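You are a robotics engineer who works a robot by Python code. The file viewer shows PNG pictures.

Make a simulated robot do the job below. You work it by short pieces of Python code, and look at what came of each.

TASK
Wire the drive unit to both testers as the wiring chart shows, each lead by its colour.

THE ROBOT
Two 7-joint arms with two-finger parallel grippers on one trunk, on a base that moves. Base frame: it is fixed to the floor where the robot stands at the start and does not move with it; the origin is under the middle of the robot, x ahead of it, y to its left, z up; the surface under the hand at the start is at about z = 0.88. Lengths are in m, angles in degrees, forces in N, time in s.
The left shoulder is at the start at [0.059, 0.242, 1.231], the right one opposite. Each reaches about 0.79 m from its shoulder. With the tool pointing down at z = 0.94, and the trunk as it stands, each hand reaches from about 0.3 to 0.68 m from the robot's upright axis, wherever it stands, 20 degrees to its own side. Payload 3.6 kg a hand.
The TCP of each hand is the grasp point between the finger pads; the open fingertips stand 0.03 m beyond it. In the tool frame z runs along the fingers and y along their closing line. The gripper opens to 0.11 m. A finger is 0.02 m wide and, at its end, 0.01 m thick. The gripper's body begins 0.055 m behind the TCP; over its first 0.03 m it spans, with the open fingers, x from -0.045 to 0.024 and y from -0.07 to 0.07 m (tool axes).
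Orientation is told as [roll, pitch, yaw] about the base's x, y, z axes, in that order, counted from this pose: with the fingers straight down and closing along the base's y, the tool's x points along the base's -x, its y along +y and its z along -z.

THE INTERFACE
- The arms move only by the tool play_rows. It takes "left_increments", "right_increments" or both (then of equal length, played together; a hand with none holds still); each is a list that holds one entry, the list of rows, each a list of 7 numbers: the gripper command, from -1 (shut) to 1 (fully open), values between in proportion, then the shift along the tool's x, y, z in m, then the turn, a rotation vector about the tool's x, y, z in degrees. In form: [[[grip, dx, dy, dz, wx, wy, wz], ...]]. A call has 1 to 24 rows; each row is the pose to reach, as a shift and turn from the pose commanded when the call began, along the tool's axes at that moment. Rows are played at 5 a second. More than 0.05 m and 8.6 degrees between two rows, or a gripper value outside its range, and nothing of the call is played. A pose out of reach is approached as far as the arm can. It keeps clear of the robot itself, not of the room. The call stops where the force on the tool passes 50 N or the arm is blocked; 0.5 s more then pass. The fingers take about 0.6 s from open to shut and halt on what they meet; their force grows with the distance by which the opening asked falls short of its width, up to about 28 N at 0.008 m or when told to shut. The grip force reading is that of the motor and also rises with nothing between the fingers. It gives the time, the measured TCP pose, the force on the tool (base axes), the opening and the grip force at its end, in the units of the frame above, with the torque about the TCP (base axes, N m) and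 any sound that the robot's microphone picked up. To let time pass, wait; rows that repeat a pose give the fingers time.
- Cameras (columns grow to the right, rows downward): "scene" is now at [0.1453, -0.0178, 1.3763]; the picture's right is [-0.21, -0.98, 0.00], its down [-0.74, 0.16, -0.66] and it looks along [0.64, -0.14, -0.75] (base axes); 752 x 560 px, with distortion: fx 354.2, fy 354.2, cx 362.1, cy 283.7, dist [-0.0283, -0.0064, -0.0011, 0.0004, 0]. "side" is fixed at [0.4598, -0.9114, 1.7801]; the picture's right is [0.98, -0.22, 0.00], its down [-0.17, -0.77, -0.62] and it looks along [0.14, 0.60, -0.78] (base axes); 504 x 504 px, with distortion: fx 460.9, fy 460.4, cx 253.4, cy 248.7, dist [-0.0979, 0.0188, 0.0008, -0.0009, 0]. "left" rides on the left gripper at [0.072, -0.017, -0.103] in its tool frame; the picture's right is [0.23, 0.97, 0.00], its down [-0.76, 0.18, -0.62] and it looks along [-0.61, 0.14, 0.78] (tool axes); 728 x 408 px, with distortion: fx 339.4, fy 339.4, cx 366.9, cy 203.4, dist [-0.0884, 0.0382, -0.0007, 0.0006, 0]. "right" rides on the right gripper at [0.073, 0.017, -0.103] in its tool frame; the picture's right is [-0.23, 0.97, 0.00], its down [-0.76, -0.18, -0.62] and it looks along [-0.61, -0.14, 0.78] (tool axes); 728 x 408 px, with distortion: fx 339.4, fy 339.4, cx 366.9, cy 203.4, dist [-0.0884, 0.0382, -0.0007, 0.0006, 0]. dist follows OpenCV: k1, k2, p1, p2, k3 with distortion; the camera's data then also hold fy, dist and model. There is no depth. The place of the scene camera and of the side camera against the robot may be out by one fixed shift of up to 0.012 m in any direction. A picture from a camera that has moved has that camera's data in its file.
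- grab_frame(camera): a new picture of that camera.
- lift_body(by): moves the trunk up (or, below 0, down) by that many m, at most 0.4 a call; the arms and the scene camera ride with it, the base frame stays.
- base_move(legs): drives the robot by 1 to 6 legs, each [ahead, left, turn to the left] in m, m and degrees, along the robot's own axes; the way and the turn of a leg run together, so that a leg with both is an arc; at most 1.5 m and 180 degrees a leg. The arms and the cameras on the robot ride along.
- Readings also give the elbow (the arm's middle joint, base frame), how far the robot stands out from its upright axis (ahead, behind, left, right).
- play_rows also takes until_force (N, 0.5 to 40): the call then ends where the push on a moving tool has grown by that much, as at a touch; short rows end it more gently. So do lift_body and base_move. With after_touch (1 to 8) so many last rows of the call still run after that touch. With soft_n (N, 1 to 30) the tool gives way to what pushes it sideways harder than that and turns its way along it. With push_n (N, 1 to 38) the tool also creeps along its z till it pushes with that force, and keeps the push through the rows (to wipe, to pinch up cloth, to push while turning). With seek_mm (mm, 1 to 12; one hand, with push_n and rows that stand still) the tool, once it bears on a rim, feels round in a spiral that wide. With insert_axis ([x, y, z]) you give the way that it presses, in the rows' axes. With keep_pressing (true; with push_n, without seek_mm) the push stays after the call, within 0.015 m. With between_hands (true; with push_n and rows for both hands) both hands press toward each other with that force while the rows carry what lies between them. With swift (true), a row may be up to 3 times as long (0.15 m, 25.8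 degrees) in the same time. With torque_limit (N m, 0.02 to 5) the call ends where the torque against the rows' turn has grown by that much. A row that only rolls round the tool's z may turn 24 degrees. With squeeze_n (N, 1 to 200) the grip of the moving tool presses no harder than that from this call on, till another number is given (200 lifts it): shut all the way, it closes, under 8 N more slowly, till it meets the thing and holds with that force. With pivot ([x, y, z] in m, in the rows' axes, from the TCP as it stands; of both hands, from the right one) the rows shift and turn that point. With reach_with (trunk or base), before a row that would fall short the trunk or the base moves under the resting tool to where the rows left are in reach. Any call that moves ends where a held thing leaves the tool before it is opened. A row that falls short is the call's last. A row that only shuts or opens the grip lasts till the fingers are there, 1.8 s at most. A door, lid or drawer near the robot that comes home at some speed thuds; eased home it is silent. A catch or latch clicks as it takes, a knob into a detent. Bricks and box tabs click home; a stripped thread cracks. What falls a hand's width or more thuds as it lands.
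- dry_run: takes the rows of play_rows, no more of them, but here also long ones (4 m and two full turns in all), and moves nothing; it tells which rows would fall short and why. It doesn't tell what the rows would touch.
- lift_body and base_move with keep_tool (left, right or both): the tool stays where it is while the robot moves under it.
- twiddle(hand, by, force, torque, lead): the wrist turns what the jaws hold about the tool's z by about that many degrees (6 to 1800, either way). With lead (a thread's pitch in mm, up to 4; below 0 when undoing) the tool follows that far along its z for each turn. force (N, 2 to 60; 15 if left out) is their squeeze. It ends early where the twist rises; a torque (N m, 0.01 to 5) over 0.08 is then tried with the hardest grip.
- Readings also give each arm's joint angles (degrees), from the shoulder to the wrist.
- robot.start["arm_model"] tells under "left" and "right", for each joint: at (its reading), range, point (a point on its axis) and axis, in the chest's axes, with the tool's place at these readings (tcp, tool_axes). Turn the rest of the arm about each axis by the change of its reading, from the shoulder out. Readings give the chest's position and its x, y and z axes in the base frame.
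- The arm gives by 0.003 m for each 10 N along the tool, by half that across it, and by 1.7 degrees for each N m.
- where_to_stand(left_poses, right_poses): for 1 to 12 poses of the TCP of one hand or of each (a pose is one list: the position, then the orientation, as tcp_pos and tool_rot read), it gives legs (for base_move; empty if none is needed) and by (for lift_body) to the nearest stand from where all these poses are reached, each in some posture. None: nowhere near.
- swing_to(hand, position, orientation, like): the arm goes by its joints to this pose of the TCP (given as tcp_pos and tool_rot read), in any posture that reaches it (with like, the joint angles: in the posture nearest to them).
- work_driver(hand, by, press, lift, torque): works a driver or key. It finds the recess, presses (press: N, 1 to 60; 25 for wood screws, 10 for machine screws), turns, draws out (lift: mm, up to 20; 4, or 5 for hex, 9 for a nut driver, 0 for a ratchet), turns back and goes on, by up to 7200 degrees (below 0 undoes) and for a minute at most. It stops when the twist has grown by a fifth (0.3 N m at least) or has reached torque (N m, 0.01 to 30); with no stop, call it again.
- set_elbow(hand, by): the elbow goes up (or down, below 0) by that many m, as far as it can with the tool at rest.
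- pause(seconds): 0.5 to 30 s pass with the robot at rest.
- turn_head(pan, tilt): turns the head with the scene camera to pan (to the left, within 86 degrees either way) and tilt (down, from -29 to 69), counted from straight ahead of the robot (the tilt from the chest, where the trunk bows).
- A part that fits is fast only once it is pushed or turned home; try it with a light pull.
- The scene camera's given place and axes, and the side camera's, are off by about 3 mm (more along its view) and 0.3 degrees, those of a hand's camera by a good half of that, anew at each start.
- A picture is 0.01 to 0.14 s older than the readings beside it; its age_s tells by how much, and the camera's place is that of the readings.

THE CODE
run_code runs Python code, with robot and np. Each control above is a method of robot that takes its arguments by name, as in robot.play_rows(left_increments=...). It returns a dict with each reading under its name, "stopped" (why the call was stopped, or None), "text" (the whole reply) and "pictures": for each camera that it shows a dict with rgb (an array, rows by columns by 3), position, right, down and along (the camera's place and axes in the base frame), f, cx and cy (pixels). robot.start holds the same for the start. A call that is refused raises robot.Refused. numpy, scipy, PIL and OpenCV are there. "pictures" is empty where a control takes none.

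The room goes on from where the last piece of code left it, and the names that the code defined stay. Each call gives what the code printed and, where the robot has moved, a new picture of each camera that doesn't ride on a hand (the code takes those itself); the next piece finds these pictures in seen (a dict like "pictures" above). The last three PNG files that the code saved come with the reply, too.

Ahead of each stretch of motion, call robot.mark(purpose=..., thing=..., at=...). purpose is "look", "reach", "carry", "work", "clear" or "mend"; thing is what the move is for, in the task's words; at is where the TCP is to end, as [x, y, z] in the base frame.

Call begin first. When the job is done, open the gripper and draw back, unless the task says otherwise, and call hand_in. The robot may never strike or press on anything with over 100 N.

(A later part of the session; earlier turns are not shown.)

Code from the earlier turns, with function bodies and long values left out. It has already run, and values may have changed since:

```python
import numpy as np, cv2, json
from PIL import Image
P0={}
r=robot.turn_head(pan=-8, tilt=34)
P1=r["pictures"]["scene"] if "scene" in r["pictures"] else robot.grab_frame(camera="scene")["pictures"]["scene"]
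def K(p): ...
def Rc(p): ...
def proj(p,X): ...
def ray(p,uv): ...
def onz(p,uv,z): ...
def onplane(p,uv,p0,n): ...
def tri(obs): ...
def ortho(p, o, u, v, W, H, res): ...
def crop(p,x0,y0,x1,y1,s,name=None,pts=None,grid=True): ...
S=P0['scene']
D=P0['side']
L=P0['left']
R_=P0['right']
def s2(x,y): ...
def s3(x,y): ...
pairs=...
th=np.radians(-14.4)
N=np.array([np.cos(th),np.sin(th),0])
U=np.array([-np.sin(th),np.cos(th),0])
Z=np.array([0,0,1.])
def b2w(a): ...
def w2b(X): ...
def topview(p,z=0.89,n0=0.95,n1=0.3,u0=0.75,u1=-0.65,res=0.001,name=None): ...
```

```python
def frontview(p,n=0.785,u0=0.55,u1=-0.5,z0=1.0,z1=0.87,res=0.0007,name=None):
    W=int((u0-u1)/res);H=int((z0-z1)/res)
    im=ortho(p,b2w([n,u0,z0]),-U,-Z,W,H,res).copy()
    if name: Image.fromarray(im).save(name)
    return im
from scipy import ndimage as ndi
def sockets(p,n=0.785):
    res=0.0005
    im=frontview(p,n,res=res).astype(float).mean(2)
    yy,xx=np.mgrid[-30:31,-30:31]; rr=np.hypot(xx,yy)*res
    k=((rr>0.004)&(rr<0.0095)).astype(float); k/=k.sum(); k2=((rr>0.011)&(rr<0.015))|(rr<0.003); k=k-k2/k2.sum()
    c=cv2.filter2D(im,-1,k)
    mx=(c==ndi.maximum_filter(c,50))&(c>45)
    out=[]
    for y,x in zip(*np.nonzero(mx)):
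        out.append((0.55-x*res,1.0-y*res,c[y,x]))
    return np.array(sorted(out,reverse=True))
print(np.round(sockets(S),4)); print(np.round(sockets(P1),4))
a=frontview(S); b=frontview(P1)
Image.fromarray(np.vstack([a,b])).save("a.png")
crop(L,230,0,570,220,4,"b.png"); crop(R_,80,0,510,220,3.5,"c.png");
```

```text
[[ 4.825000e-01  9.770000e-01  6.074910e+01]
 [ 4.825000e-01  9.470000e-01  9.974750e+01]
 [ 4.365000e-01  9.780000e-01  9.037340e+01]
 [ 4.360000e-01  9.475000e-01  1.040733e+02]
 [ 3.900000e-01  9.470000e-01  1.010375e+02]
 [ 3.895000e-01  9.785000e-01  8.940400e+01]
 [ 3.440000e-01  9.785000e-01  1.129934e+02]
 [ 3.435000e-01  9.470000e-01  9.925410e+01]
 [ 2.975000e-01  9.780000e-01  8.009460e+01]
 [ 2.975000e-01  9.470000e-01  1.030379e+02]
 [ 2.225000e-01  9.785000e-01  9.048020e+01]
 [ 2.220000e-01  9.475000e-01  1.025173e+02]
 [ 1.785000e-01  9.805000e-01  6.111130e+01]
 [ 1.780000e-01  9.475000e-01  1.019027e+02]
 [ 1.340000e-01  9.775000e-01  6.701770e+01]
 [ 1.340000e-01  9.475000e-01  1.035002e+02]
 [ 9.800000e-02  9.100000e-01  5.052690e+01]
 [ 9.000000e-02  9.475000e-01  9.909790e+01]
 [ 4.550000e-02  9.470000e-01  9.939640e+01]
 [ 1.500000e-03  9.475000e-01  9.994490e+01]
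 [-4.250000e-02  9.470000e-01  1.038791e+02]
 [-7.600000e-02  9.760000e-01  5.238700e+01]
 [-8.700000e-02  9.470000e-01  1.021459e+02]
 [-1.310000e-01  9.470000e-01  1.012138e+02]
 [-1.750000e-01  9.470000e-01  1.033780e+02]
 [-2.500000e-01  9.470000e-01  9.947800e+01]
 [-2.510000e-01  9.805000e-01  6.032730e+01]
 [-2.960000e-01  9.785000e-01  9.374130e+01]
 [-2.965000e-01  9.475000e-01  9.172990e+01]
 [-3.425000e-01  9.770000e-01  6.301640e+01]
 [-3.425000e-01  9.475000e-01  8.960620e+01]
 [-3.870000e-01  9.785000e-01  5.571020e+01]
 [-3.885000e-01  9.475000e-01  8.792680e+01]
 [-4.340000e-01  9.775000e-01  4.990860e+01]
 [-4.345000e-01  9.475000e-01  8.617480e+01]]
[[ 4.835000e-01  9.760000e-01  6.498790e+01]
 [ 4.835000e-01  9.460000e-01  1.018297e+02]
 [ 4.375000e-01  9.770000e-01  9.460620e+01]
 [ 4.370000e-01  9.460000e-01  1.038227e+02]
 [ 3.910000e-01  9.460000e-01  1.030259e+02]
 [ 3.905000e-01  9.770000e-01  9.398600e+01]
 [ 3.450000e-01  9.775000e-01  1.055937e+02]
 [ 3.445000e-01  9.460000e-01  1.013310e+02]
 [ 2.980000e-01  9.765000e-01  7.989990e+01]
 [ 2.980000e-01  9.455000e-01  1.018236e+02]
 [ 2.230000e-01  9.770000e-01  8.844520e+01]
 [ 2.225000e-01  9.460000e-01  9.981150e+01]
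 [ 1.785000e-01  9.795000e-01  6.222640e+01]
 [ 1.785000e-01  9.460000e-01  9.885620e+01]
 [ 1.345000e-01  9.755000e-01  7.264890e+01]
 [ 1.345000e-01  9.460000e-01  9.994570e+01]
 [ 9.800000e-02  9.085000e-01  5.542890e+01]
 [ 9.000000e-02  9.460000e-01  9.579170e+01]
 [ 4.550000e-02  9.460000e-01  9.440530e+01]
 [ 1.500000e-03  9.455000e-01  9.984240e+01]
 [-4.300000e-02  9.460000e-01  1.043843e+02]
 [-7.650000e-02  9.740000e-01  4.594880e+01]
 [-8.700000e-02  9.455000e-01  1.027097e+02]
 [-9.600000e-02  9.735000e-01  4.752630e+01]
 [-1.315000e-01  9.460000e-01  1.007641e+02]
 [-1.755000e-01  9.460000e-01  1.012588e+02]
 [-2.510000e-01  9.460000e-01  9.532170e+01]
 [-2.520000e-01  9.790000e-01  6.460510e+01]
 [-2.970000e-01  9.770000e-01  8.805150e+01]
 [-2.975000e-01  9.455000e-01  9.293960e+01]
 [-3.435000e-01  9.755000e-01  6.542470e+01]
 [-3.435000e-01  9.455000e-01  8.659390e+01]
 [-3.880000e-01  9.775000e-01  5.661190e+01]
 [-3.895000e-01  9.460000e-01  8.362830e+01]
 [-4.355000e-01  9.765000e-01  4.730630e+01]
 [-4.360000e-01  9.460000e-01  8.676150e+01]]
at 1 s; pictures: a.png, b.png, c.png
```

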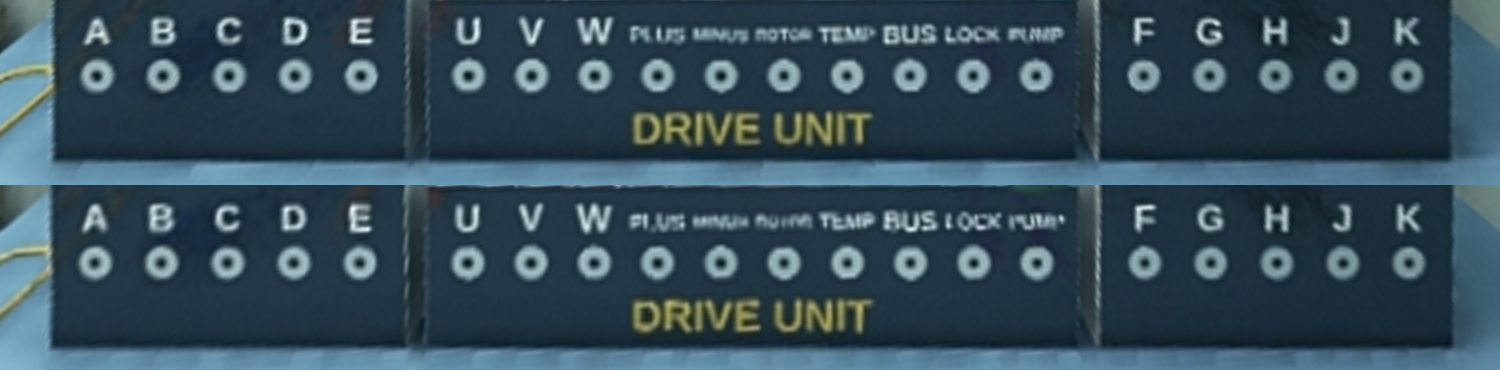

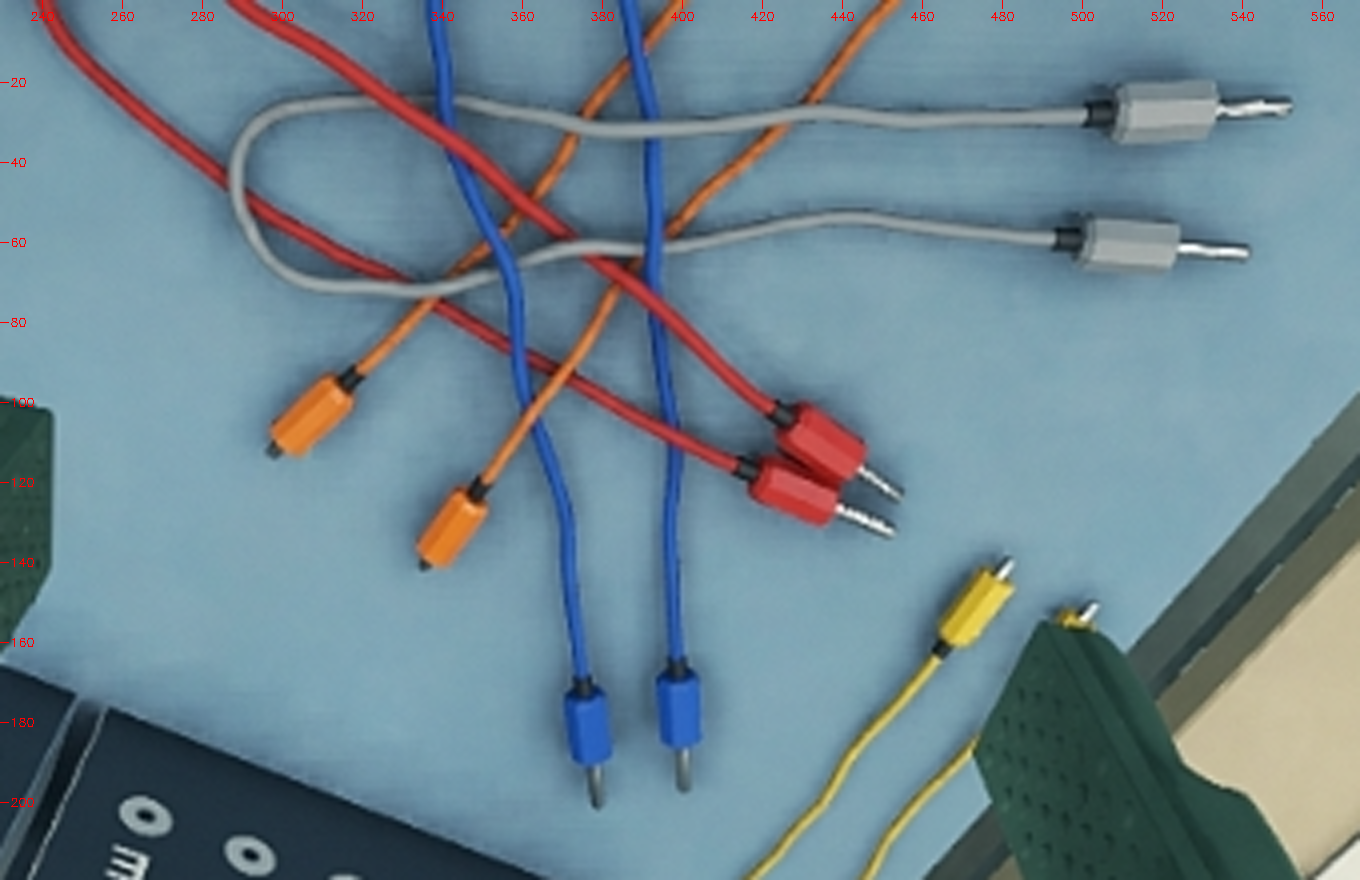

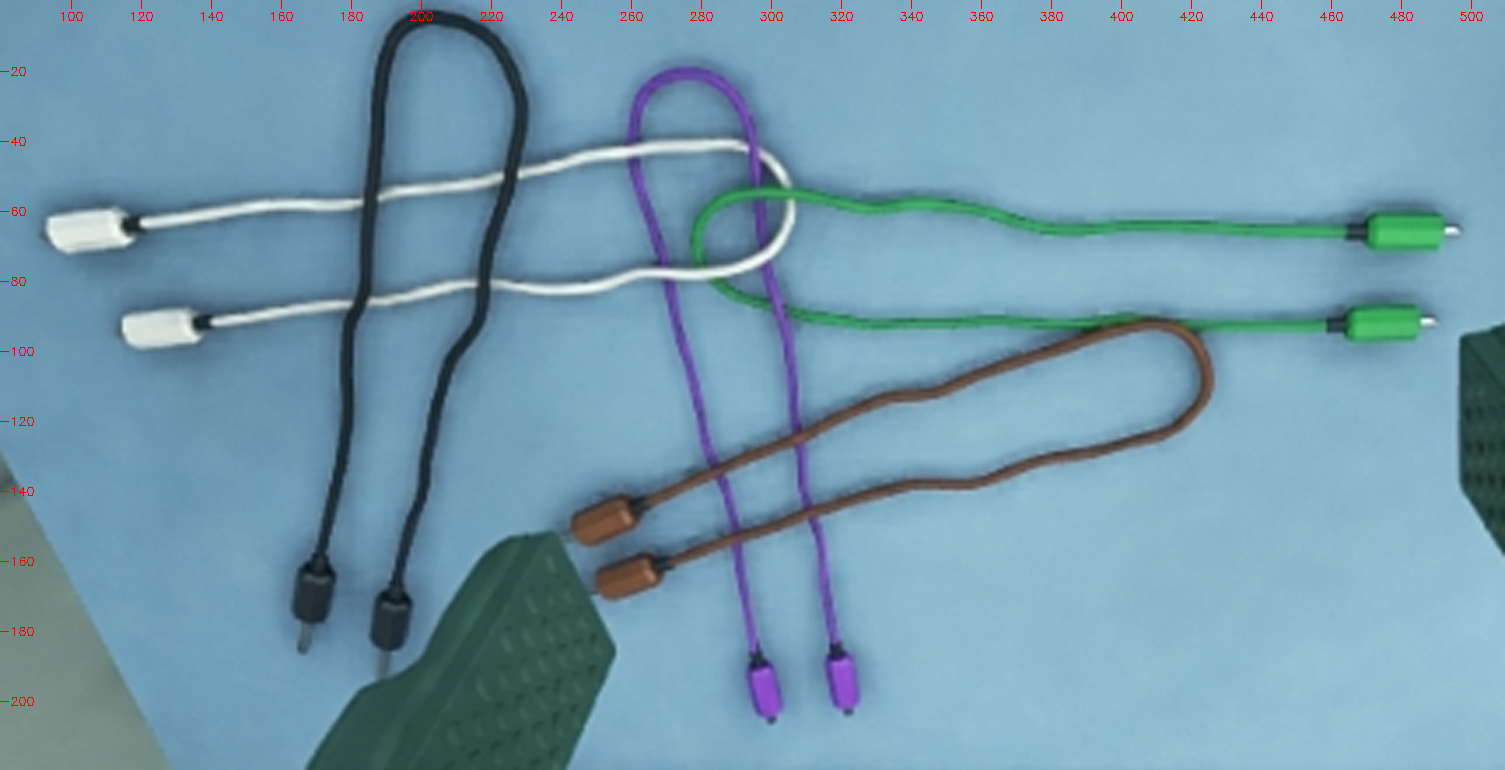

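```python
from scipy.spatial.transform import Rotation as Rot, Slerp
from scipy.optimize import least_squares
np.set_printoptions(suppress=True,precision=4,linewidth=160)
R0=np.diag([-1.,1,-1])
def rpy2R(rpy): return Rot.from_euler('xyz',rpy,degrees=True).as_matrix()@R0
def R2rpy(R): return Rot.from_matrix(R@R0.T).as_euler('xyz',degrees=True)
TILT=30.
def Rg(phi,tilt=TILT):
    # phi: plug direction in the bench frame (deg, 0 = into the panel, + = left)
    return rpy2R([0,-tilt,phi+np.degrees(th)])
print(Rg(14.4))
AM=robot.start['arm_model']
def fk(h,q,full=False):
    m=AM[h]; R=np.eye(3); t=np.zeros(3); pts=[];axs=[]
    for i in range(7):
        a=np.array(m['axis'][i]); a=a/np.linalg.norm(a); p=np.array(m['point'][i])
        pts.append(R@p+t); axs.append(R@a)
        ang=np.radians(q[i]-m['at'][i]); Kx=np.array([[0,-a[2],a[1]],[a[2],0,-a[0]],[-a[1],a[0],0]])
        Ri=np.eye(3)+np.sin(ang)*Kx+(1-np.cos(ang))*Kx@Kx
        t=R@(p-Ri@p)+t; R=R@Ri
    P=R@np.array(m['tcp'])+t; T=R@np.array(m['tool_axes']).T
    return (P,T,np.array(pts),np.array(axs)) if full else (P,T)
st=robot.start
C=np.array(st['chest axes']).T; cp=np.array(st['chest position'])
for h in ['left','right']:
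    P,T,pts,axs=fk(h,st[h+'_joint angles'],True); print(cp+C@P, R2rpy(C@T)); print(cp+pts@C.T)
    print(np.linalg.norm(pts[3]-pts[1]),np.linalg.norm(pts[5]-pts[3]),np.linalg.norm(P-pts[5]))
SOCK=dict(zip("A B C D E U V W PLUS MINUS ROTOR TEMP BUS LOCK PUMP F G H J K".split(),
 [.483,.4365,.3905,.344,.2978,.2222,.1782,.1342,.090,.0455,.0015,-.0427,-.087,-.1312,-.1752,-.2505,-.297,-.343,-.389,-.435]))
def pose6(b,phi): return list(b2w(b))+list(R2rpy(Rg(phi)))
for name,lp,rp in [('all',[pose6([0.758,SOCK[s],0.964],0) for s in ['A','MINUS']],[pose6([0.758,SOCK[s],0.964],0) for s in ['ROTOR','K']]),
                   ('purple',None,[pose6([0.758,SOCK[s],0.964],0) for s in ['BUS','F']])]:
    kw={}
    if lp: kw['left_poses']=lp
    if rp: kw['right_poses']=rp
    r=robot.where_to_stand(**kw); print(name,r['text'])
```

```text
[[-0.866  0.     0.5  ]
 [ 0.     1.     0.   ]
 [-0.5    0.    -0.866]]
[0.5242 0.2001 1.2714] [-0.0306 -0.0136  0.0244]
[[0.0595 0.1735 1.2312]
 [0.0595 0.2415 1.2312]
 [0.1286 0.2874 1.2745]
 [0.3045 0.3697 1.3787]
 [0.3856 0.3299 1.4131]
 [0.5241 0.2002 1.4613]
 [0.5241 0.2001 1.4064]]
0.3133444430654547 0.2894499792680227 0.18995328372973436
[ 0.3093 -0.1597  1.3208] [-0.0197  0.0559  0.055 ]
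[[ 0.0595 -0.1739  1.2312]
 [ 0.0595 -0.2419  1.2312]
 [ 0.114  -0.3023  1.2775]
 [ 0.252  -0.4213  1.4013]
 [ 0.284  -0.3438  1.4494]
 [ 0.3094 -0.1597  1.5108]
 [ 0.3094 -0.1597  1.4558]]
0.31334040494090193 0.28945765222566455 0.19003081329049
all legs: [[0.225, 0.0, 0.0], [0.0, 0.0, -15.0]]
by: 0.0
purple legs: [[0.075, 0.0, 0.0]]
by: -0.1
at 1 s; pictures: scene, side
```

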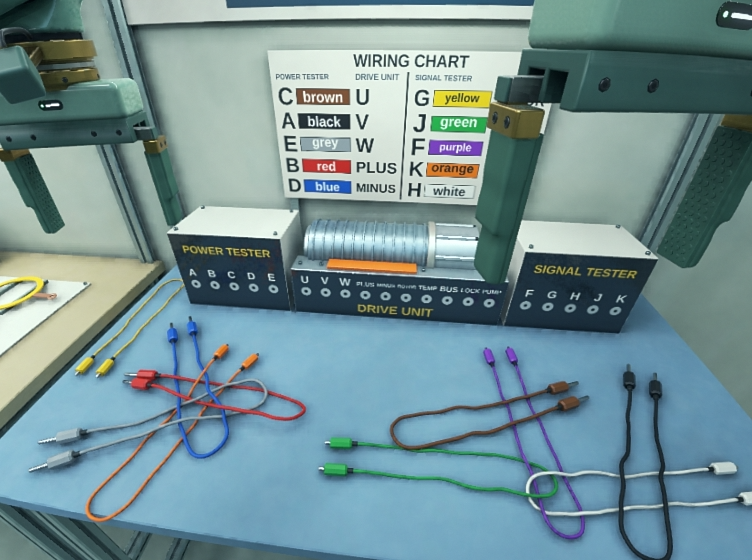

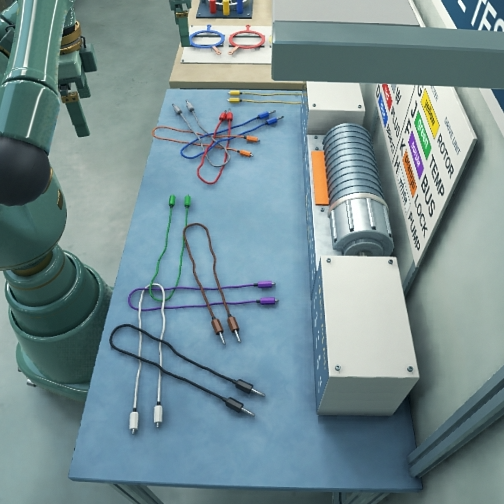

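```python
im=cv2.resize(D['rgb'],None,fx=3,fy=3,interpolation=cv2.INTER_CUBIC).copy()
def drawline(im,p,X,s,col,closed=False):
    q=((proj(p,X)+.5)*s).astype(np.int32); cv2.polylines(im,[q.reshape(-1,1,2)],closed,col,1)
a=np.linspace(0,2*np.pi,80)
for z,r_,col in [(0.885,0.1,(255,0,0)),(0.885,0.15,(255,0,0)),(0.05,0.27,(255,255,0)),(0.5,0.15,(255,0,255)),(0.7,0.1,(0,255,255))]:
    drawline(im,D,np.c_[r_*np.cos(a),r_*np.sin(a),z+0*a],3,col)
zz=np.linspace(0,1.2,13); drawline(im,D,np.c_[0*zz,0*zz,zz],3,(255,255,255))
for z in zz:
    q=((proj(D,[0,0,z])[0]+.5)*3).astype(int); cv2.putText(im,"%.1f"%z,tuple(q),0,0.5,(255,255,255),1)
Image.fromarray(im[300:1300,0:700]).save("a.png")
crop(S,0,380,752,560,2,"b.png");
print(robot.dry_run(right_increments=[[[1,0,0,0.01,0,0,0]]])['text'])
```

```text
every row is in reach
at 1 s; pictures: scene, side, a.png, b.png
```

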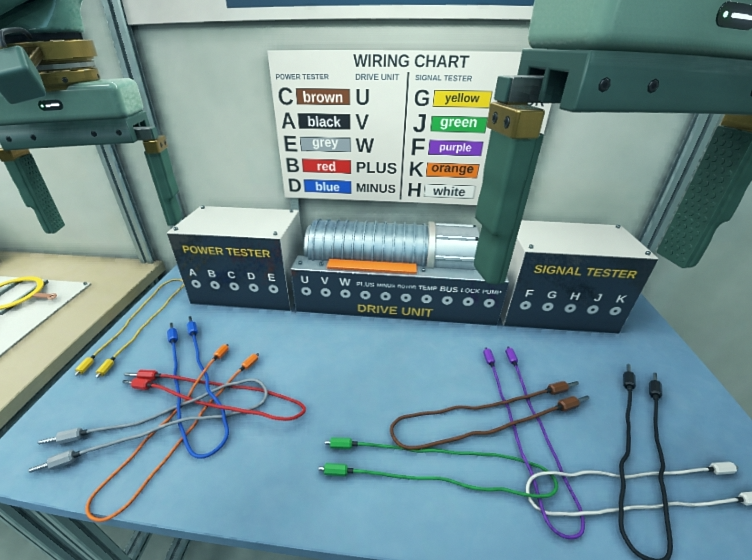

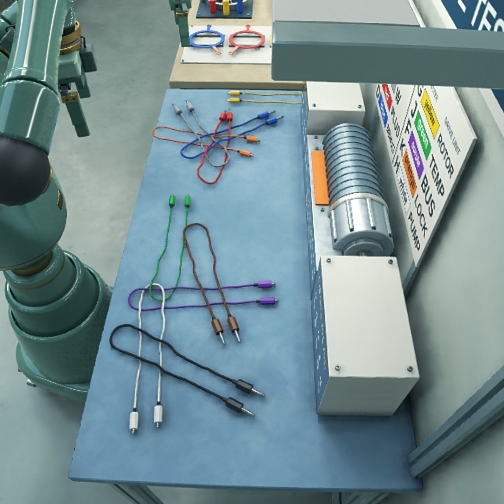

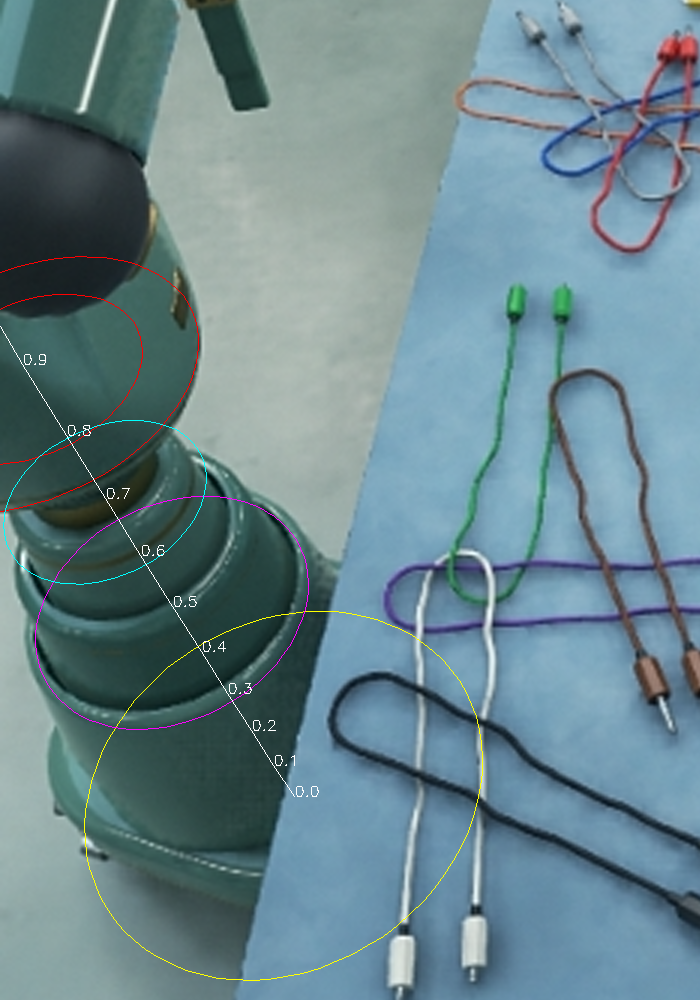

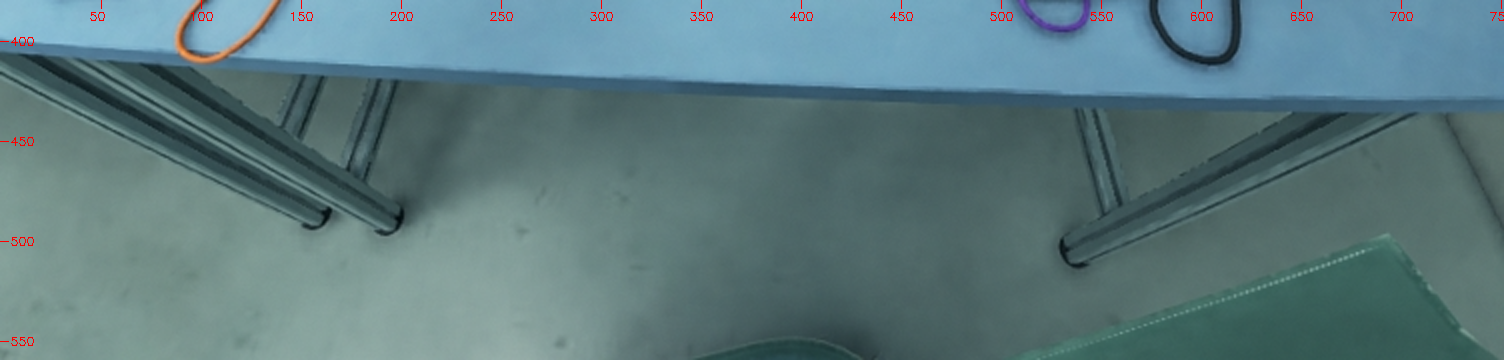

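```python
print(w2b(onz(S,(193,490),0)),w2b(onz(S,(538,505),0)))
last=r0=robot.grab_frame(camera='side')
print(last.keys())
ST=dict(robot.start); ST.update({k:v for k,v in last.items()})
def cur(h): return np.array(ST[h+'_tcp_pos']), rpy2R(ST[h+'_tool_rot'])
def torow(g,P0_,R0_,P,R): return [float(g)]+[float(x) for x in R0_.T@(P-P0_)]+[float(x) for x in Rot.from_matrix(R0_.T@R).as_rotvec(degrees=True)]
def dry(h,poses,station=None,dz=0,show=True):
    P0_,R0_=cur(h); rows=[]
    bx,by,bh=ST['robot x, y, heading']
    for P,R in poses:
        if station is not None:
            sp=b2w([station[0],station[1],0]); sh=np.degrees(th)+(station[2] if len(station)>2 else 0)
            Q=Rot.from_euler('z',bh-sh,degrees=True).as_matrix()
            P=Q@(P-sp)+np.array([bx,by,-dz]); R=Q@R
        rows.append(torow(1,P0_,R0_,P,R))
    try: t=robot.dry_run(**{h+'_increments':[rows]})['text']
    except robot.Refused as e: t='REFUSED '+str(e)
    if show: print(t)
    return t
def sockpose(s,back=0,up=0): return (b2w([0.758-back,SOCK[s],0.964+up]),Rg(0))
for stn in [(0.13,0.02)]:
  for h,ss in [('left','A C E U V W PLUS MINUS'),('right','K H F PUMP LOCK BUS TEMP ROTOR')]:
    for s in ss.split():
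        print(h,s,end=': '); dry(h,[sockpose(s,0.1,0.1),sockpose(s)],stn)
```

```text
[0.372  0.6152 0.    ] [ 0.3763 -0.5673  0.    ]
dict_keys(['stopped', 'text', 'taken', 'pictures'])
left A: every row is in reach
left C: every row is in reach
left E: every row is in reach
left U: every row is in reach
left V: every row is in reach
left W: every row is in reach
left PLUS: every row is in reach
left MINUS: every row is in reach
right K: right hand would fall short: row 2 (row 2: joint 7 at its end (1 is at the shoulder); short by 0.008 m and 0.0 degrees; another posture of the arm reaches the last pose; with reach_with the robot looks for a place from which the rows are in reach)
right H: every row is in reach
right F: every row is in reach
right PUMP: every row is in reach
right LOCK: every row is in reach
right BUS: every row is in reach
right TEMP: every row is in reach
right ROTOR: every row is in reach
at 1 s; pictures: scene, side
```

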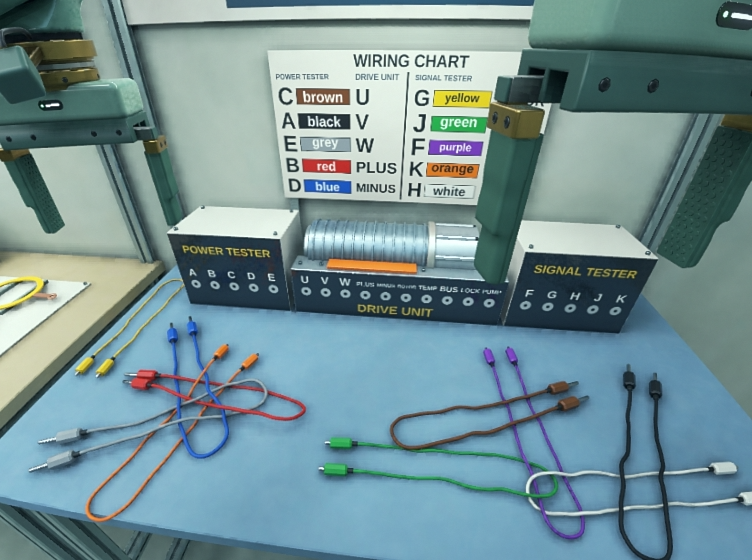

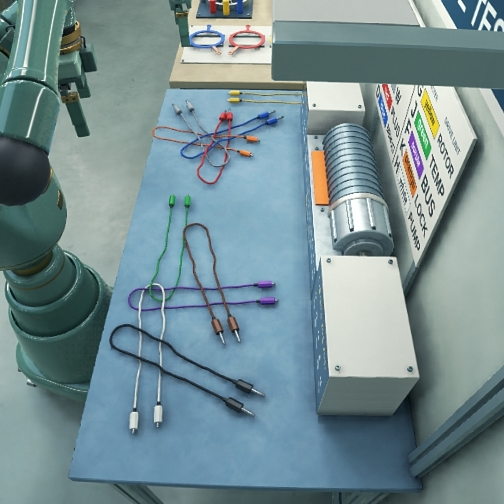

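```python
import time
C0=np.array(robot.start['chest axes']).T; cp0=np.array(robot.start['chest position'])-np.array([0.0018,0.0005,0])
def chest(station,dz=0):
    sh=np.degrees(th)+(station[2] if len(station)>2 else 0)
    Q=Rot.from_euler('z',sh,degrees=True).as_matrix()
    return b2w([station[0],station[1],0])+Q@cp0+Z*dz, Q@C0
def ik(h,P,R,q0,ch,w=0.0,it=60,lim=True):
    cpos,Cm=ch; Pc=Cm.T@(P-cpos); Rcg=Cm.T@R; q=np.array(q0,float); rg=np.array(AM[h]['range'])
    for i in range(it):
        p,T,pts,axs=fk(h,q,True)
        e=np.r_[Pc-p,0.2*Rot.from_matrix(Rcg@T.T).as_rotvec()]
        if np.linalg.norm(e)<1e-4: break
        J=np.vstack([np.cross(axs,p-pts).T,0.2*axs.T])
        dq=J.T@np.linalg.solve(J@J.T+1e-4*np.eye(6),e)
        m=np.abs(dq).max()
        if m>0.4: dq*=0.4/m
        q+=np.degrees(dq)
        if lim: q=np.clip(q,rg[:,0],rg[:,1])
    return q,np.linalg.norm(e)
def allik(h,P,R,ch,n=40,seed=0):
    rng=np.random.default_rng(seed); rg=np.array(AM[h]['range']); out=[]
    for k in range(n):
        q0=rg[:,0]+(rg[:,1]-rg[:,0])*rng.uniform(0.1,0.9,7)
        q,e=ik(h,P,R,q0,ch,it=40)
        if e<3e-4:
            el=ch[0]+ch[1]@fk(h,q,True)[2][3]
            out.append((q,np.minimum(q-rg[:,0],rg[:,1]-q).min(),el))
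    return out
def showik(h,P,R,ch,n=40):
    o=allik(h,P,R,ch,n)
    for sg in (1,-1):
        oo=[x for x in o if x[0][5]*sg>0]
        if not oo: print('   branch',sg,'none'); continue
        q,m,el=max(oo,key=lambda x:x[1]); print('   branch',sg,'n',len(oo),'best',np.round(q),'margin %.0f'%m,'elbow',np.round(w2b(el),2),'elz range %.2f %.2f'%(min(x[2][2] for x in oo),max(x[2][2] for x in oo)))
ZT=0.884
def pickpose(n,u,phi,up=0,tilt=TILT):
    R=Rg(phi,tilt); return b2w([n,u,ZT+0.009+up])-R[:,2]*0.025, R
t=time.time()
ch=chest((0.13,0.02))
for h,nm,ps in [('right','K',sockpose('K')),('right','TEMP',sockpose('TEMP')),('right','purple',pickpose(.68,-.17,0)),('right','green',pickpose(.43,.095,90)),('right','white',pickpose(.43,-.495,-82)),('right','brown',pickpose(.58,-.285,-65)),
    ('left','A',sockpose('A')),('left','MINUS',sockpose('MINUS')),('left','grey',pickpose(.383,.507,127)),('left','red',pickpose(.56,.48,90)),('left','blue',pickpose(.67,.487,35)),('left','yellow',pickpose(.565,.57,180)),('left','green',pickpose(.43,.095,90))]:
    print(h,nm); showik(h,*ps,ch)
print(time.time()-t)
```

```text
right K
   branch 1 n 7 best [ 73.  -7.  71.  68. 115.  94.  95.] margin 16 elbow [ 0.48 -0.21  1.12] elz range 1.07 1.30
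   branch -1 n 15 best [ 55.  46. -33.  68.  76. -83.  29.] margin 66 elbow [ 0.38 -0.43  1.1 ] elz range 1.04 1.28
right TEMP
   branch 1 n 5 best [  95.   13. -108.   73. -135.   70. -127.] margin 29 elbow [ 0.5  -0.26  1.22] elz range 1.13 1.30
   branch -1 n 8 best [ 80.  14. -83.  73.  73. -87.  87.] margin 37 elbow [ 0.49 -0.27  1.15] elz range 1.03 1.29
right purple
   branch 1 n 1 best [  81.   42.  -99.  104. -157.   76. -126.] margin 7 elbow [ 0.43 -0.41  1.16] elz range 1.16 1.16
   branch -1 n 11 best [ 74.  42. -89. 104.  65. -81.  94.] margin 40 elbow [ 0.42 -0.41  1.14] elz range 0.95 1.30
right green
   branch 1 n 9 best [ 110.    1. -134.  119. -143.   26. -128.] margin 13 elbow [ 0.5  -0.21  1.28] elz range 0.99 1.32
   branch -1 n 10 best [  80.   18. -106.  119.   73.  -60.   36.] margin 25 elbow [ 0.48 -0.29  1.14] elz range 0.93 1.32
right white
   branch 1 n 5 best [107. -10. 134. 127. 136.  36. 105.] margin 13 elbow [ 0.5  -0.19  1.27] elz range 0.95 1.33
   branch -1 n 17 best [ -15.   47.   15.  127.   71. -136.  143.] margin 17 elbow [ 0.14 -0.46  1.03] elz range 0.92 1.29
right brown
   branch 1 n 6 best [ 112.   33. -141.  113. -138.   84.  -53.] margin 6 elbow [ 0.45 -0.38  1.28] elz range 1.01 1.29
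   branch -1 n 5 best [  19.   -0.   -6.  113.   31. -148.  117.] margin 16 elbow [ 0.29 -0.22  0.93] elz range 0.93 0.96
left A
   branch 1 n 7 best [ 73.  -5.  70.  66. 115.  94.  95.] margin 18 elbow [0.48 0.26 1.12] elz range 1.07 1.30
   branch -1 n 15 best [ 61.  51. -47.  66.  82. -75.  28.] margin 64 elbow [0.37 0.49 1.12] elz range 1.04 1.28
left MINUS
   branch 1 n 6 best [  96.    6. -111.   67. -131.   68. -125.] margin 29 elbow [0.5  0.27 1.22] elz range 1.06 1.29
   branch -1 n 8 best [ 80.   8. -84.  67.  73. -86.  88.] margin 31 elbow [0.49 0.28 1.15] elz range 1.04 1.27
left grey
   branch 1 n 9 best [ -42.  127.   -5.  122. -118.   68.  -18.] margin 20 elbow [0.35 0.51 1.34] elz range 1.19 1.34
   branch -1 n 8 best [   3.   79.  -22.  122.  107. -132. -148.] margin 22 elbow [0.21 0.57 1.16] elz range 0.93 1.32
left red
   branch 1 n 7 best [ 112.  -16.  142.  104.   49.   16. -144.] margin 5 elbow [0.49 0.19 1.29] elz range 1.00 1.30
   branch -1 n 12 best [  28.   -3.   23.  104.    9. -133.  100.] margin 20 elbow [0.33 0.26 0.95] elz range 0.95 1.27
left blue
   branch 1 n 4 best [  90.   65. -110.   94. -146.   66. -116.] margin 18 elbow [0.34 0.53 1.2 ] elz range 1.11 1.31
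   branch -1 n 16 best [ 62.  65. -73.  94.  68. -77.  95.] margin 50 elbow [0.32 0.53 1.15] elz range 0.96 1.29
left yellow
   branch 1 n 14 best [ 80.  17.  94.  30.  35. 120. -88.] margin 28 elbow [0.47 0.38 1.15] elz range 1.11 1.19
   branch -1 n 2 best [  83.   45. -105.   30.  141. -123. -154.] margin 18 elbow [0.42 0.46 1.17] elz range 1.13 1.17
left green
   branch 1 n 5 best [  94.    1. -117.  109. -129.  114.  -18.] margin 24 elbow [0.5  0.24 1.21] elz range 1.12 1.29
   branch -1 n 1 best [  72.    8.  -97.  109.  145. -164.  -91.] margin 0 elbow [0.47 0.27 1.1 ] elz range 1.10 1.10
3.662653684616089
at 1 s; pictures: none, as the robot has not moved
```

```python
def upd(r,show=True):
    global ST
    for k,v in r.items():
        if k not in('pictures',): ST[k]=v
    if show: brief(r)
    return r
def Rphi(R):
    f=-R[:,0]; f2=R[:,2]; d=f*np.cos(np.radians(TILT))+f2*np.sin(np.radians(TILT))
    return np.degrees(np.arctan2(d@U,d@N)), np.degrees(np.arcsin(d[2]))
def brief(r,hands=('left','right')):
    print('t',r.get('time_s'),'stopped:',r.get('stopped'))
    for h in hands:
        if h+'_tcp_pos' in r:
            print(' ',h,np.round(w2b(r[h+'_tcp_pos']),4),'phi/pitch',np.round(Rphi(rpy2R(r[h+'_tool_rot'])),1),'F',np.round(w2b(r[h+'_ft_force']),1),'w',r[h+'_gripper_width'],'g',r[h+'_grasp_force'],'q',np.round(r[h+'_joint angles']).astype(int),'el',np.round(w2b(r[h+'_elbow']),2))
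    known=('time_s','left_','right_','trunk travel','robot x','stands out','chest ','head pan')
    for l in r['text'].split('\n'):
        if not l.startswith(known): print('  >',l)
def drive(n,u,head=0,**kw):
    bx,by,bh=ST['robot x, y, heading']; tgt=b2w([n,u,0]); dth=np.degrees(th)+head-bh
    d=Rot.from_euler('z',-(bh+dth/2),degrees=True).apply(tgt-np.array([bx,by,0]))
    a=np.radians(dth)/2; k=a/np.sin(a) if abs(a)>1e-6 else 1
    r=robot.base_move(legs=[[float(d[0]*k),float(d[1]*k),float(dth)]],**kw); upd(r)
    bx,by,bh=ST['robot x, y, heading']; print('  base',np.round(w2b([bx,by,0])[:2],4),round(bh-np.degrees(th),2))
    return r
Pe=np.array([0.45,-0.32,1.07]); Re=rpy2R([0,-30,0])
q,e=ik('right',Pe,Re,[70,55,-75,110,70,-80,80],(np.array(robot.start['chest position']),C0)); print(q,e)
robot.mark(purpose="reach",thing="purple lead's plug",at=[float(x) for x in b2w([0.58,-0.17,1.07])])
try:
    r=upd(robot.swing_to(hand='right',position=list(Pe),orientation=[0,-30,0],like=[float(x) for x in q]))
    drive(0.13,0.15)
except robot.Refused as ex: print(ex)
def cam(c): 
    return robot.grab_frame(camera=c)['pictures'][c]
R1=cam('right'); crop(R1,0,0,728,408,2,'a.png');
```

```text
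[ 79.0644  75.112  -70.2102 130.3387  91.9234 -92.9823  83.7197] 1.3534243229944703e-05
t 6.1 stopped: None
  left [0.4573 0.3266 1.2717] phi/pitch [ 14.5 -30. ] F [-0.4  0.6  0.7] w 0.1098 g 0.0 q [ 129   29 -100   72  163 -132   91] el [0.2  0.43 1.38]
  right [ 0.5147 -0.1989  1.0692] phi/pitch [14.4  0. ] F [ 0.6 -1.2  0.1] w 0.11 g 0.1 q [ 79  75 -70 130  92 -93  83] el [ 0.29 -0.48  1.21]
t 9.0 stopped: None
  left [0.6516 0.3495 1.2711] phi/pitch [  0. -30.] F [ 0.4 -0.2  0. ] w 0.1098 g 0.0 q [ 129   29 -100   72  163 -132   91] el [0.43 0.52 1.38]
  right [ 0.5794 -0.1717  1.0695] phi/pitch [ 0.1 -0.2] F [ 0.  -0.4 -0.1] w 0.11 g 0.0 q [ 79  75 -70 130  92 -93  83] el [ 0.29 -0.39  1.21]
  base [0.1322 0.1481] -0.1
at 9 s; pictures: scene, side, a.png
```

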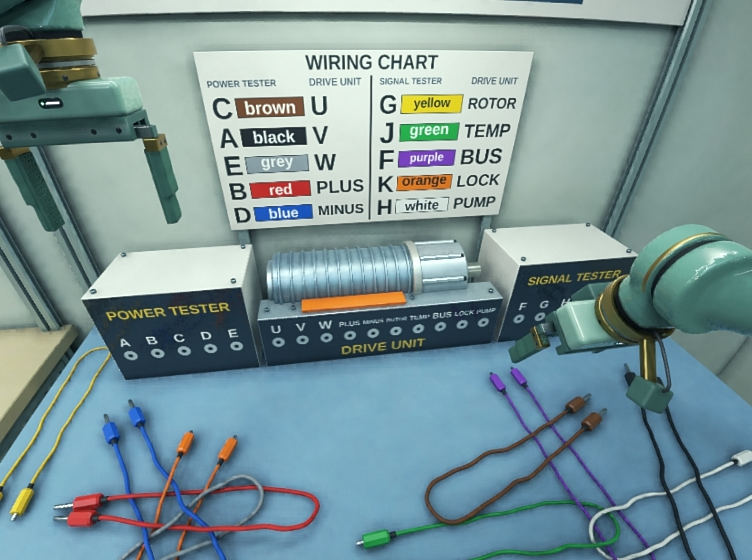

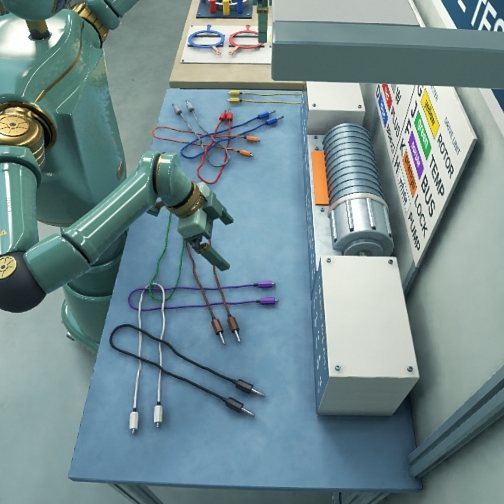

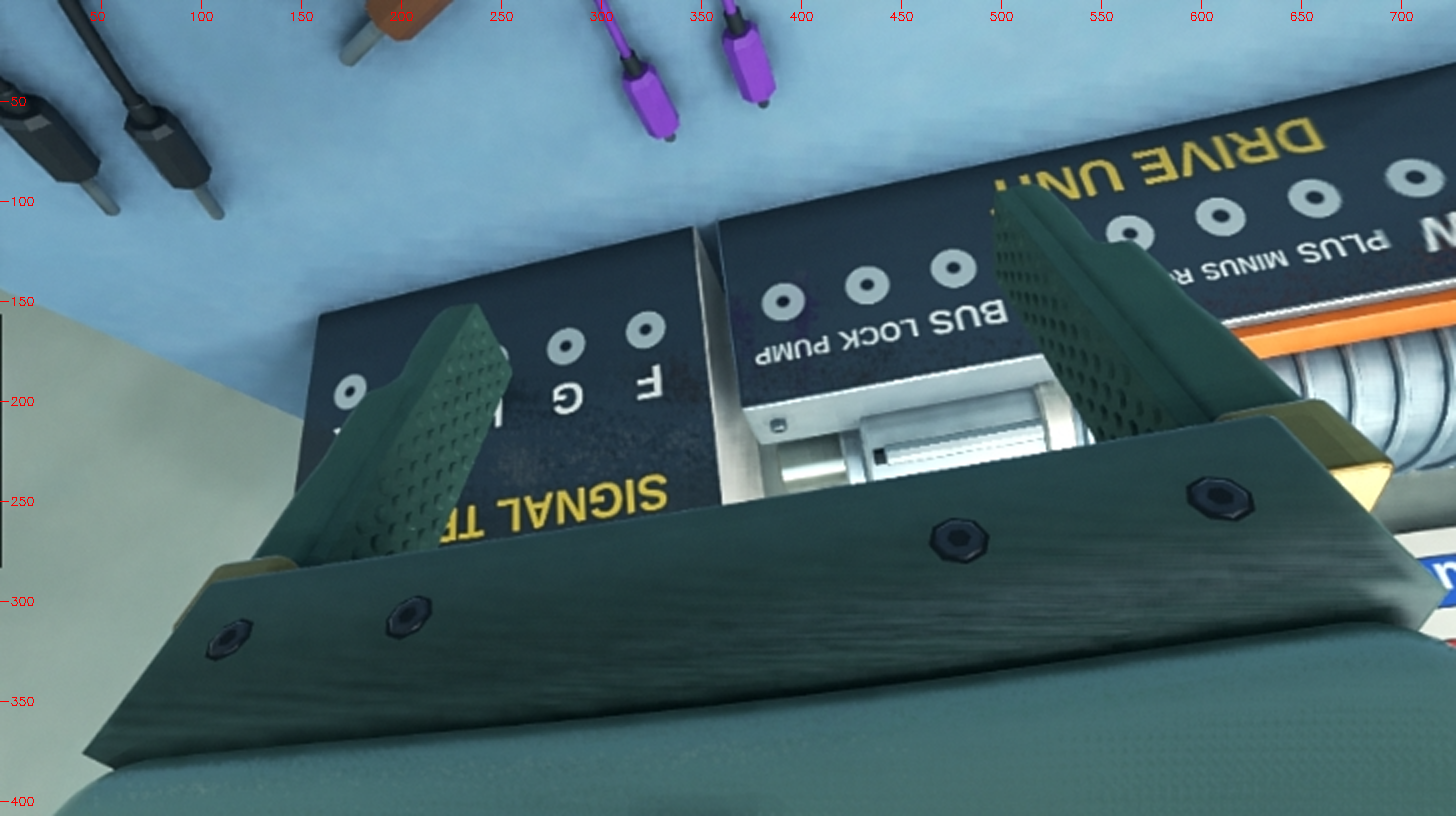

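```python
PN=0.785; SZ=0.947
def sockpt(s): return b2w([PN,SOCK[s],SZ])
def ringfit(p,s,n=None,win=0.022,dbg=False):
    n=PN if n is None else n
    res=0.00025; W=int(2*win/res)+1
    im=ortho(p,b2w([n,SOCK[s]+win,SZ+win]),-U,-Z,W,W,res).astype(float)
    g=im.min(2)
    yy,xx=np.mgrid[-60:61,-60:61]; rr=np.hypot(xx,yy)*res
    k=((rr>0.005)&(rr<0.0105)).astype(float); k/=k.sum(); k2=((rr>0.012)&(rr<0.015)); k=k-k2/k2.sum()
    c=cv2.filter2D(g,-1,k,borderType=cv2.BORDER_REPLICATE); y,x=np.unravel_index(np.argmax(c),c.shape)
    # radial edge fit on the ring's outer rim
    ang=np.linspace(0,2*np.pi,72,endpoint=False); rs=np.arange(0.0075,0.0145,0.0001)
    pts=[];stg=[]
    gs=ndi.gaussian_filter(g,1.5)
    for a in ang:
        v=ndi.map_coordinates(gs,[y+rs/res*np.sin(a),x+rs/res*np.cos(a)],order=1,mode='nearest')
        d=-np.gradient(v); i=np.argmax(d); lo=max(0,i-12); hi=min(len(d),i+13); w=np.clip(d[lo:hi]-0.3*d[i],0,None)
        rr_=(rs[lo:hi]*w).sum()/max(w.sum(),1e-9)
        pts.append([x*res+rr_*np.cos(a),y*res+rr_*np.sin(a)]); stg.append(d[i])
    pts=np.array(pts)
    f=least_squares(lambda c_: np.hypot(pts[:,0]-c_[0],pts[:,1]-c_[1])-c_[2],[x*res,y*res,0.011],loss='cauchy',f_scale=0.0002)
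    inl=(np.abs(f.fun)<0.0005).mean()
    u=SOCK[s]+win-f.x[0]; z=SZ+win-f.x[1]
    out=dict(u=u,z=z,r=f.x[2],inl=inl,score=c.max(),uv=proj(p,b2w([n,u,z]))[0])
    if dbg: out['im']=im.astype(np.uint8)
    return out
def rings(p,names=None,show=True):
    o={}
    for s in (names or SOCK):
        uv=proj(p,sockpt(s))[0]; H,W=p['rgb'].shape[:2]
        if not(12<uv[0]<W-12 and 12<uv[1]<H-12): continue
        f=ringfit(p,s)
        if f['inl']>0.8 and f['score']>40 and 0.0095<f['r']<0.0125:
            o[s]=f
            if show: print('  ',s,'du %.4f z %.4f r %.4f inl %.2f'%(f['u']-SOCK[s],f['z'],f['r'],f['inl']),np.round(f['uv'],1))
    return o
S2=cam('scene'); L1=cam('left')
OBS=[]
for nm,p in [('right',R_),('right',R1),('left',L),('left',L1),('scene',S),('scene',P1),('scene',S2)]:
    print(nm); o=rings(p); OBS.append((nm,p,o))
crop(R1,280,0,420,90,8,'a.png'); crop(R1,300,110,520,190,6,'b.png'); crop(L1,0,0,728,408,2,'c.png');
```

```text
right
right
   BUS du 0.0093 z 0.9344 r 0.0116 inl 0.81 [476.3 133.6]
   LOCK du 0.0075 z 0.9344 r 0.0116 inl 0.82 [433.2 142.1]
   PUMP du 0.0058 z 0.9344 r 0.0116 inl 0.82 [391.2 150.5]
   F du 0.0030 z 0.9343 r 0.0115 inl 0.82 [322.3 164.4]
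   G du 0.0018 z 0.9343 r 0.0116 inl 0.81 [282.5 172.6]
   K du -0.0030 z 0.9343 r 0.0113 inl 0.81 [174.6 195.4]
left
left
scene
   A du -0.0009 z 0.9475 r 0.0111 inl 0.94 [160.7 184.6]
   B du -0.0005 z 0.9474 r 0.0110 inl 0.93 [181.2 184.9]
   C du -0.0007 z 0.9471 r 0.0110 inl 0.90 [202.1 185.4]
   D du -0.0003 z 0.9472 r 0.0110 inl 0.93 [223.1 185.7]
   E du -0.0005 z 0.9473 r 0.0110 inl 0.92 [244.3 186.1]
   U du 0.0000 z 0.9477 r 0.0110 inl 0.93 [279.1 186.6]
   V du -0.0001 z 0.9476 r 0.0112 inl 0.94 [299.8 187.1]
   W du -0.0003 z 0.9475 r 0.0109 inl 0.85 [320.5 187.6]
   PLUS du -0.0001 z 0.9474 r 0.0111 inl 0.99 [341.3 188.1]
   MINUS du 0.0000 z 0.9473 r 0.0111 inl 0.88 [362.3 188.6]
   ROTOR du -0.0001 z 0.9473 r 0.0111 inl 1.00 [383.3 189.2]
   TEMP du -0.0001 z 0.9472 r 0.0111 inl 0.94 [404.4 189.7]
   BUS du 0.0002 z 0.9473 r 0.0110 inl 0.94 [425.4 190.2]
   LOCK du 0.0002 z 0.9472 r 0.0111 inl 0.94 [446.5 190.8]
   PUMP du 0.0002 z 0.9473 r 0.0110 inl 0.97 [467.6 191.4]
   F du 0.0002 z 0.9472 r 0.0109 inl 0.94 [503.7 192.5]
   G du 0.0007 z 0.9474 r 0.0110 inl 0.96 [525.7 193.1]
   H du 0.0005 z 0.9474 r 0.0109 inl 0.96 [547.7 193.8]
   J du 0.0005 z 0.9475 r 0.0110 inl 0.99 [569.6 194.5]
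   K du 0.0004 z 0.9475 r 0.0109 inl 0.90 [591.4 195.3]
scene
   A du 0.0005 z 0.9460 r 0.0109 inl 0.97 [195.6 283.4]
   B du 0.0006 z 0.9460 r 0.0110 inl 0.94 [214.6 284.6]
   C du 0.0004 z 0.9458 r 0.0109 inl 0.93 [233.7 286. ]
   D du 0.0004 z 0.9458 r 0.0109 inl 0.96 [253.3 287.3]
   E du 0.0004 z 0.9457 r 0.0110 inl 0.86 [273.  288.6]
   U du 0.0003 z 0.9458 r 0.0111 inl 0.89 [305.8 290.8]
   V du 0.0003 z 0.9461 r 0.0113 inl 0.90 [325.2 291.9]
   W du 0.0001 z 0.9461 r 0.0112 inl 0.88 [344.9 293.2]
   PLUS du 0.0000 z 0.9461 r 0.0111 inl 0.94 [364.9 294.5]
   MINUS du 0.0001 z 0.9461 r 0.0111 inl 0.88 [385.1 295.8]
   ROTOR du -0.0001 z 0.9457 r 0.0111 inl 0.93 [405.4 297.3]
   TEMP du -0.0003 z 0.9459 r 0.0110 inl 0.99 [426.1 298.6]
   BUS du -0.0003 z 0.9457 r 0.0111 inl 0.89 [446.8 300. ]
   LOCK du -0.0003 z 0.9461 r 0.0113 inl 0.96 [467.7 301.2]
   PUMP du -0.0004 z 0.9459 r 0.0112 inl 0.83 [488.7 302.6]
   F du -0.0006 z 0.9459 r 0.0109 inl 0.96 [525.  304.9]
   G du -0.0003 z 0.9456 r 0.0110 inl 0.94 [547.3 306.4]
   H du -0.0005 z 0.9454 r 0.0110 inl 0.89 [569.7 307.9]
   J du -0.0007 z 0.9460 r 0.0109 inl 0.96 [592.3 309.1]
   K du -0.0009 z 0.9458 r 0.0109 inl 0.99 [614.9 310.6]
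scene
   A du -0.0004 z 0.9458 r 0.0111 inl 0.99 [130.4 355.1]
   B du -0.0002 z 0.9453 r 0.0112 inl 0.99 [157.3 352.9]
   C du -0.0006 z 0.9457 r 0.0111 inl 0.97 [183.8 350.4]
   D du -0.0003 z 0.9454 r 0.0111 inl 0.97 [210.2 348.1]
   E du -0.0005 z 0.9457 r 0.0109 inl 1.00 [236.2 345.6]
   U du -0.0002 z 0.9455 r 0.0111 inl 0.94 [278.1 341.8]
   V du -0.0004 z 0.9457 r 0.0110 inl 0.93 [302.1 339.5]
   W du -0.0008 z 0.9461 r 0.0111 inl 0.92 [326.1 337.1]
   PLUS du -0.0010 z 0.9458 r 0.0111 inl 0.94 [349.7 334.9]
   MINUS du -0.0006 z 0.9456 r 0.0111 inl 0.92 [372.7 332.8]
   ROTOR du -0.0007 z 0.9458 r 0.0110 inl 0.89 [395.5 330.5]
   TEMP du -0.0007 z 0.9459 r 0.0110 inl 0.94 [417.9 328.3]
   BUS du -0.0005 z 0.9462 r 0.0111 inl 0.90 [439.9 326. ]
   LOCK du -0.0007 z 0.9461 r 0.0111 inl 0.89 [461.7 323.9]
   PUMP du -0.0007 z 0.9458 r 0.0111 inl 0.92 [482.8 322. ]
   F du -0.0010 z 0.9457 r 0.0110 inl 0.96 [518.4 318.4]
   G du -0.0006 z 0.9457 r 0.0109 inl 0.93 [539.4 316.3]
at 9 s; pictures: a.png, b.png, c.png
```

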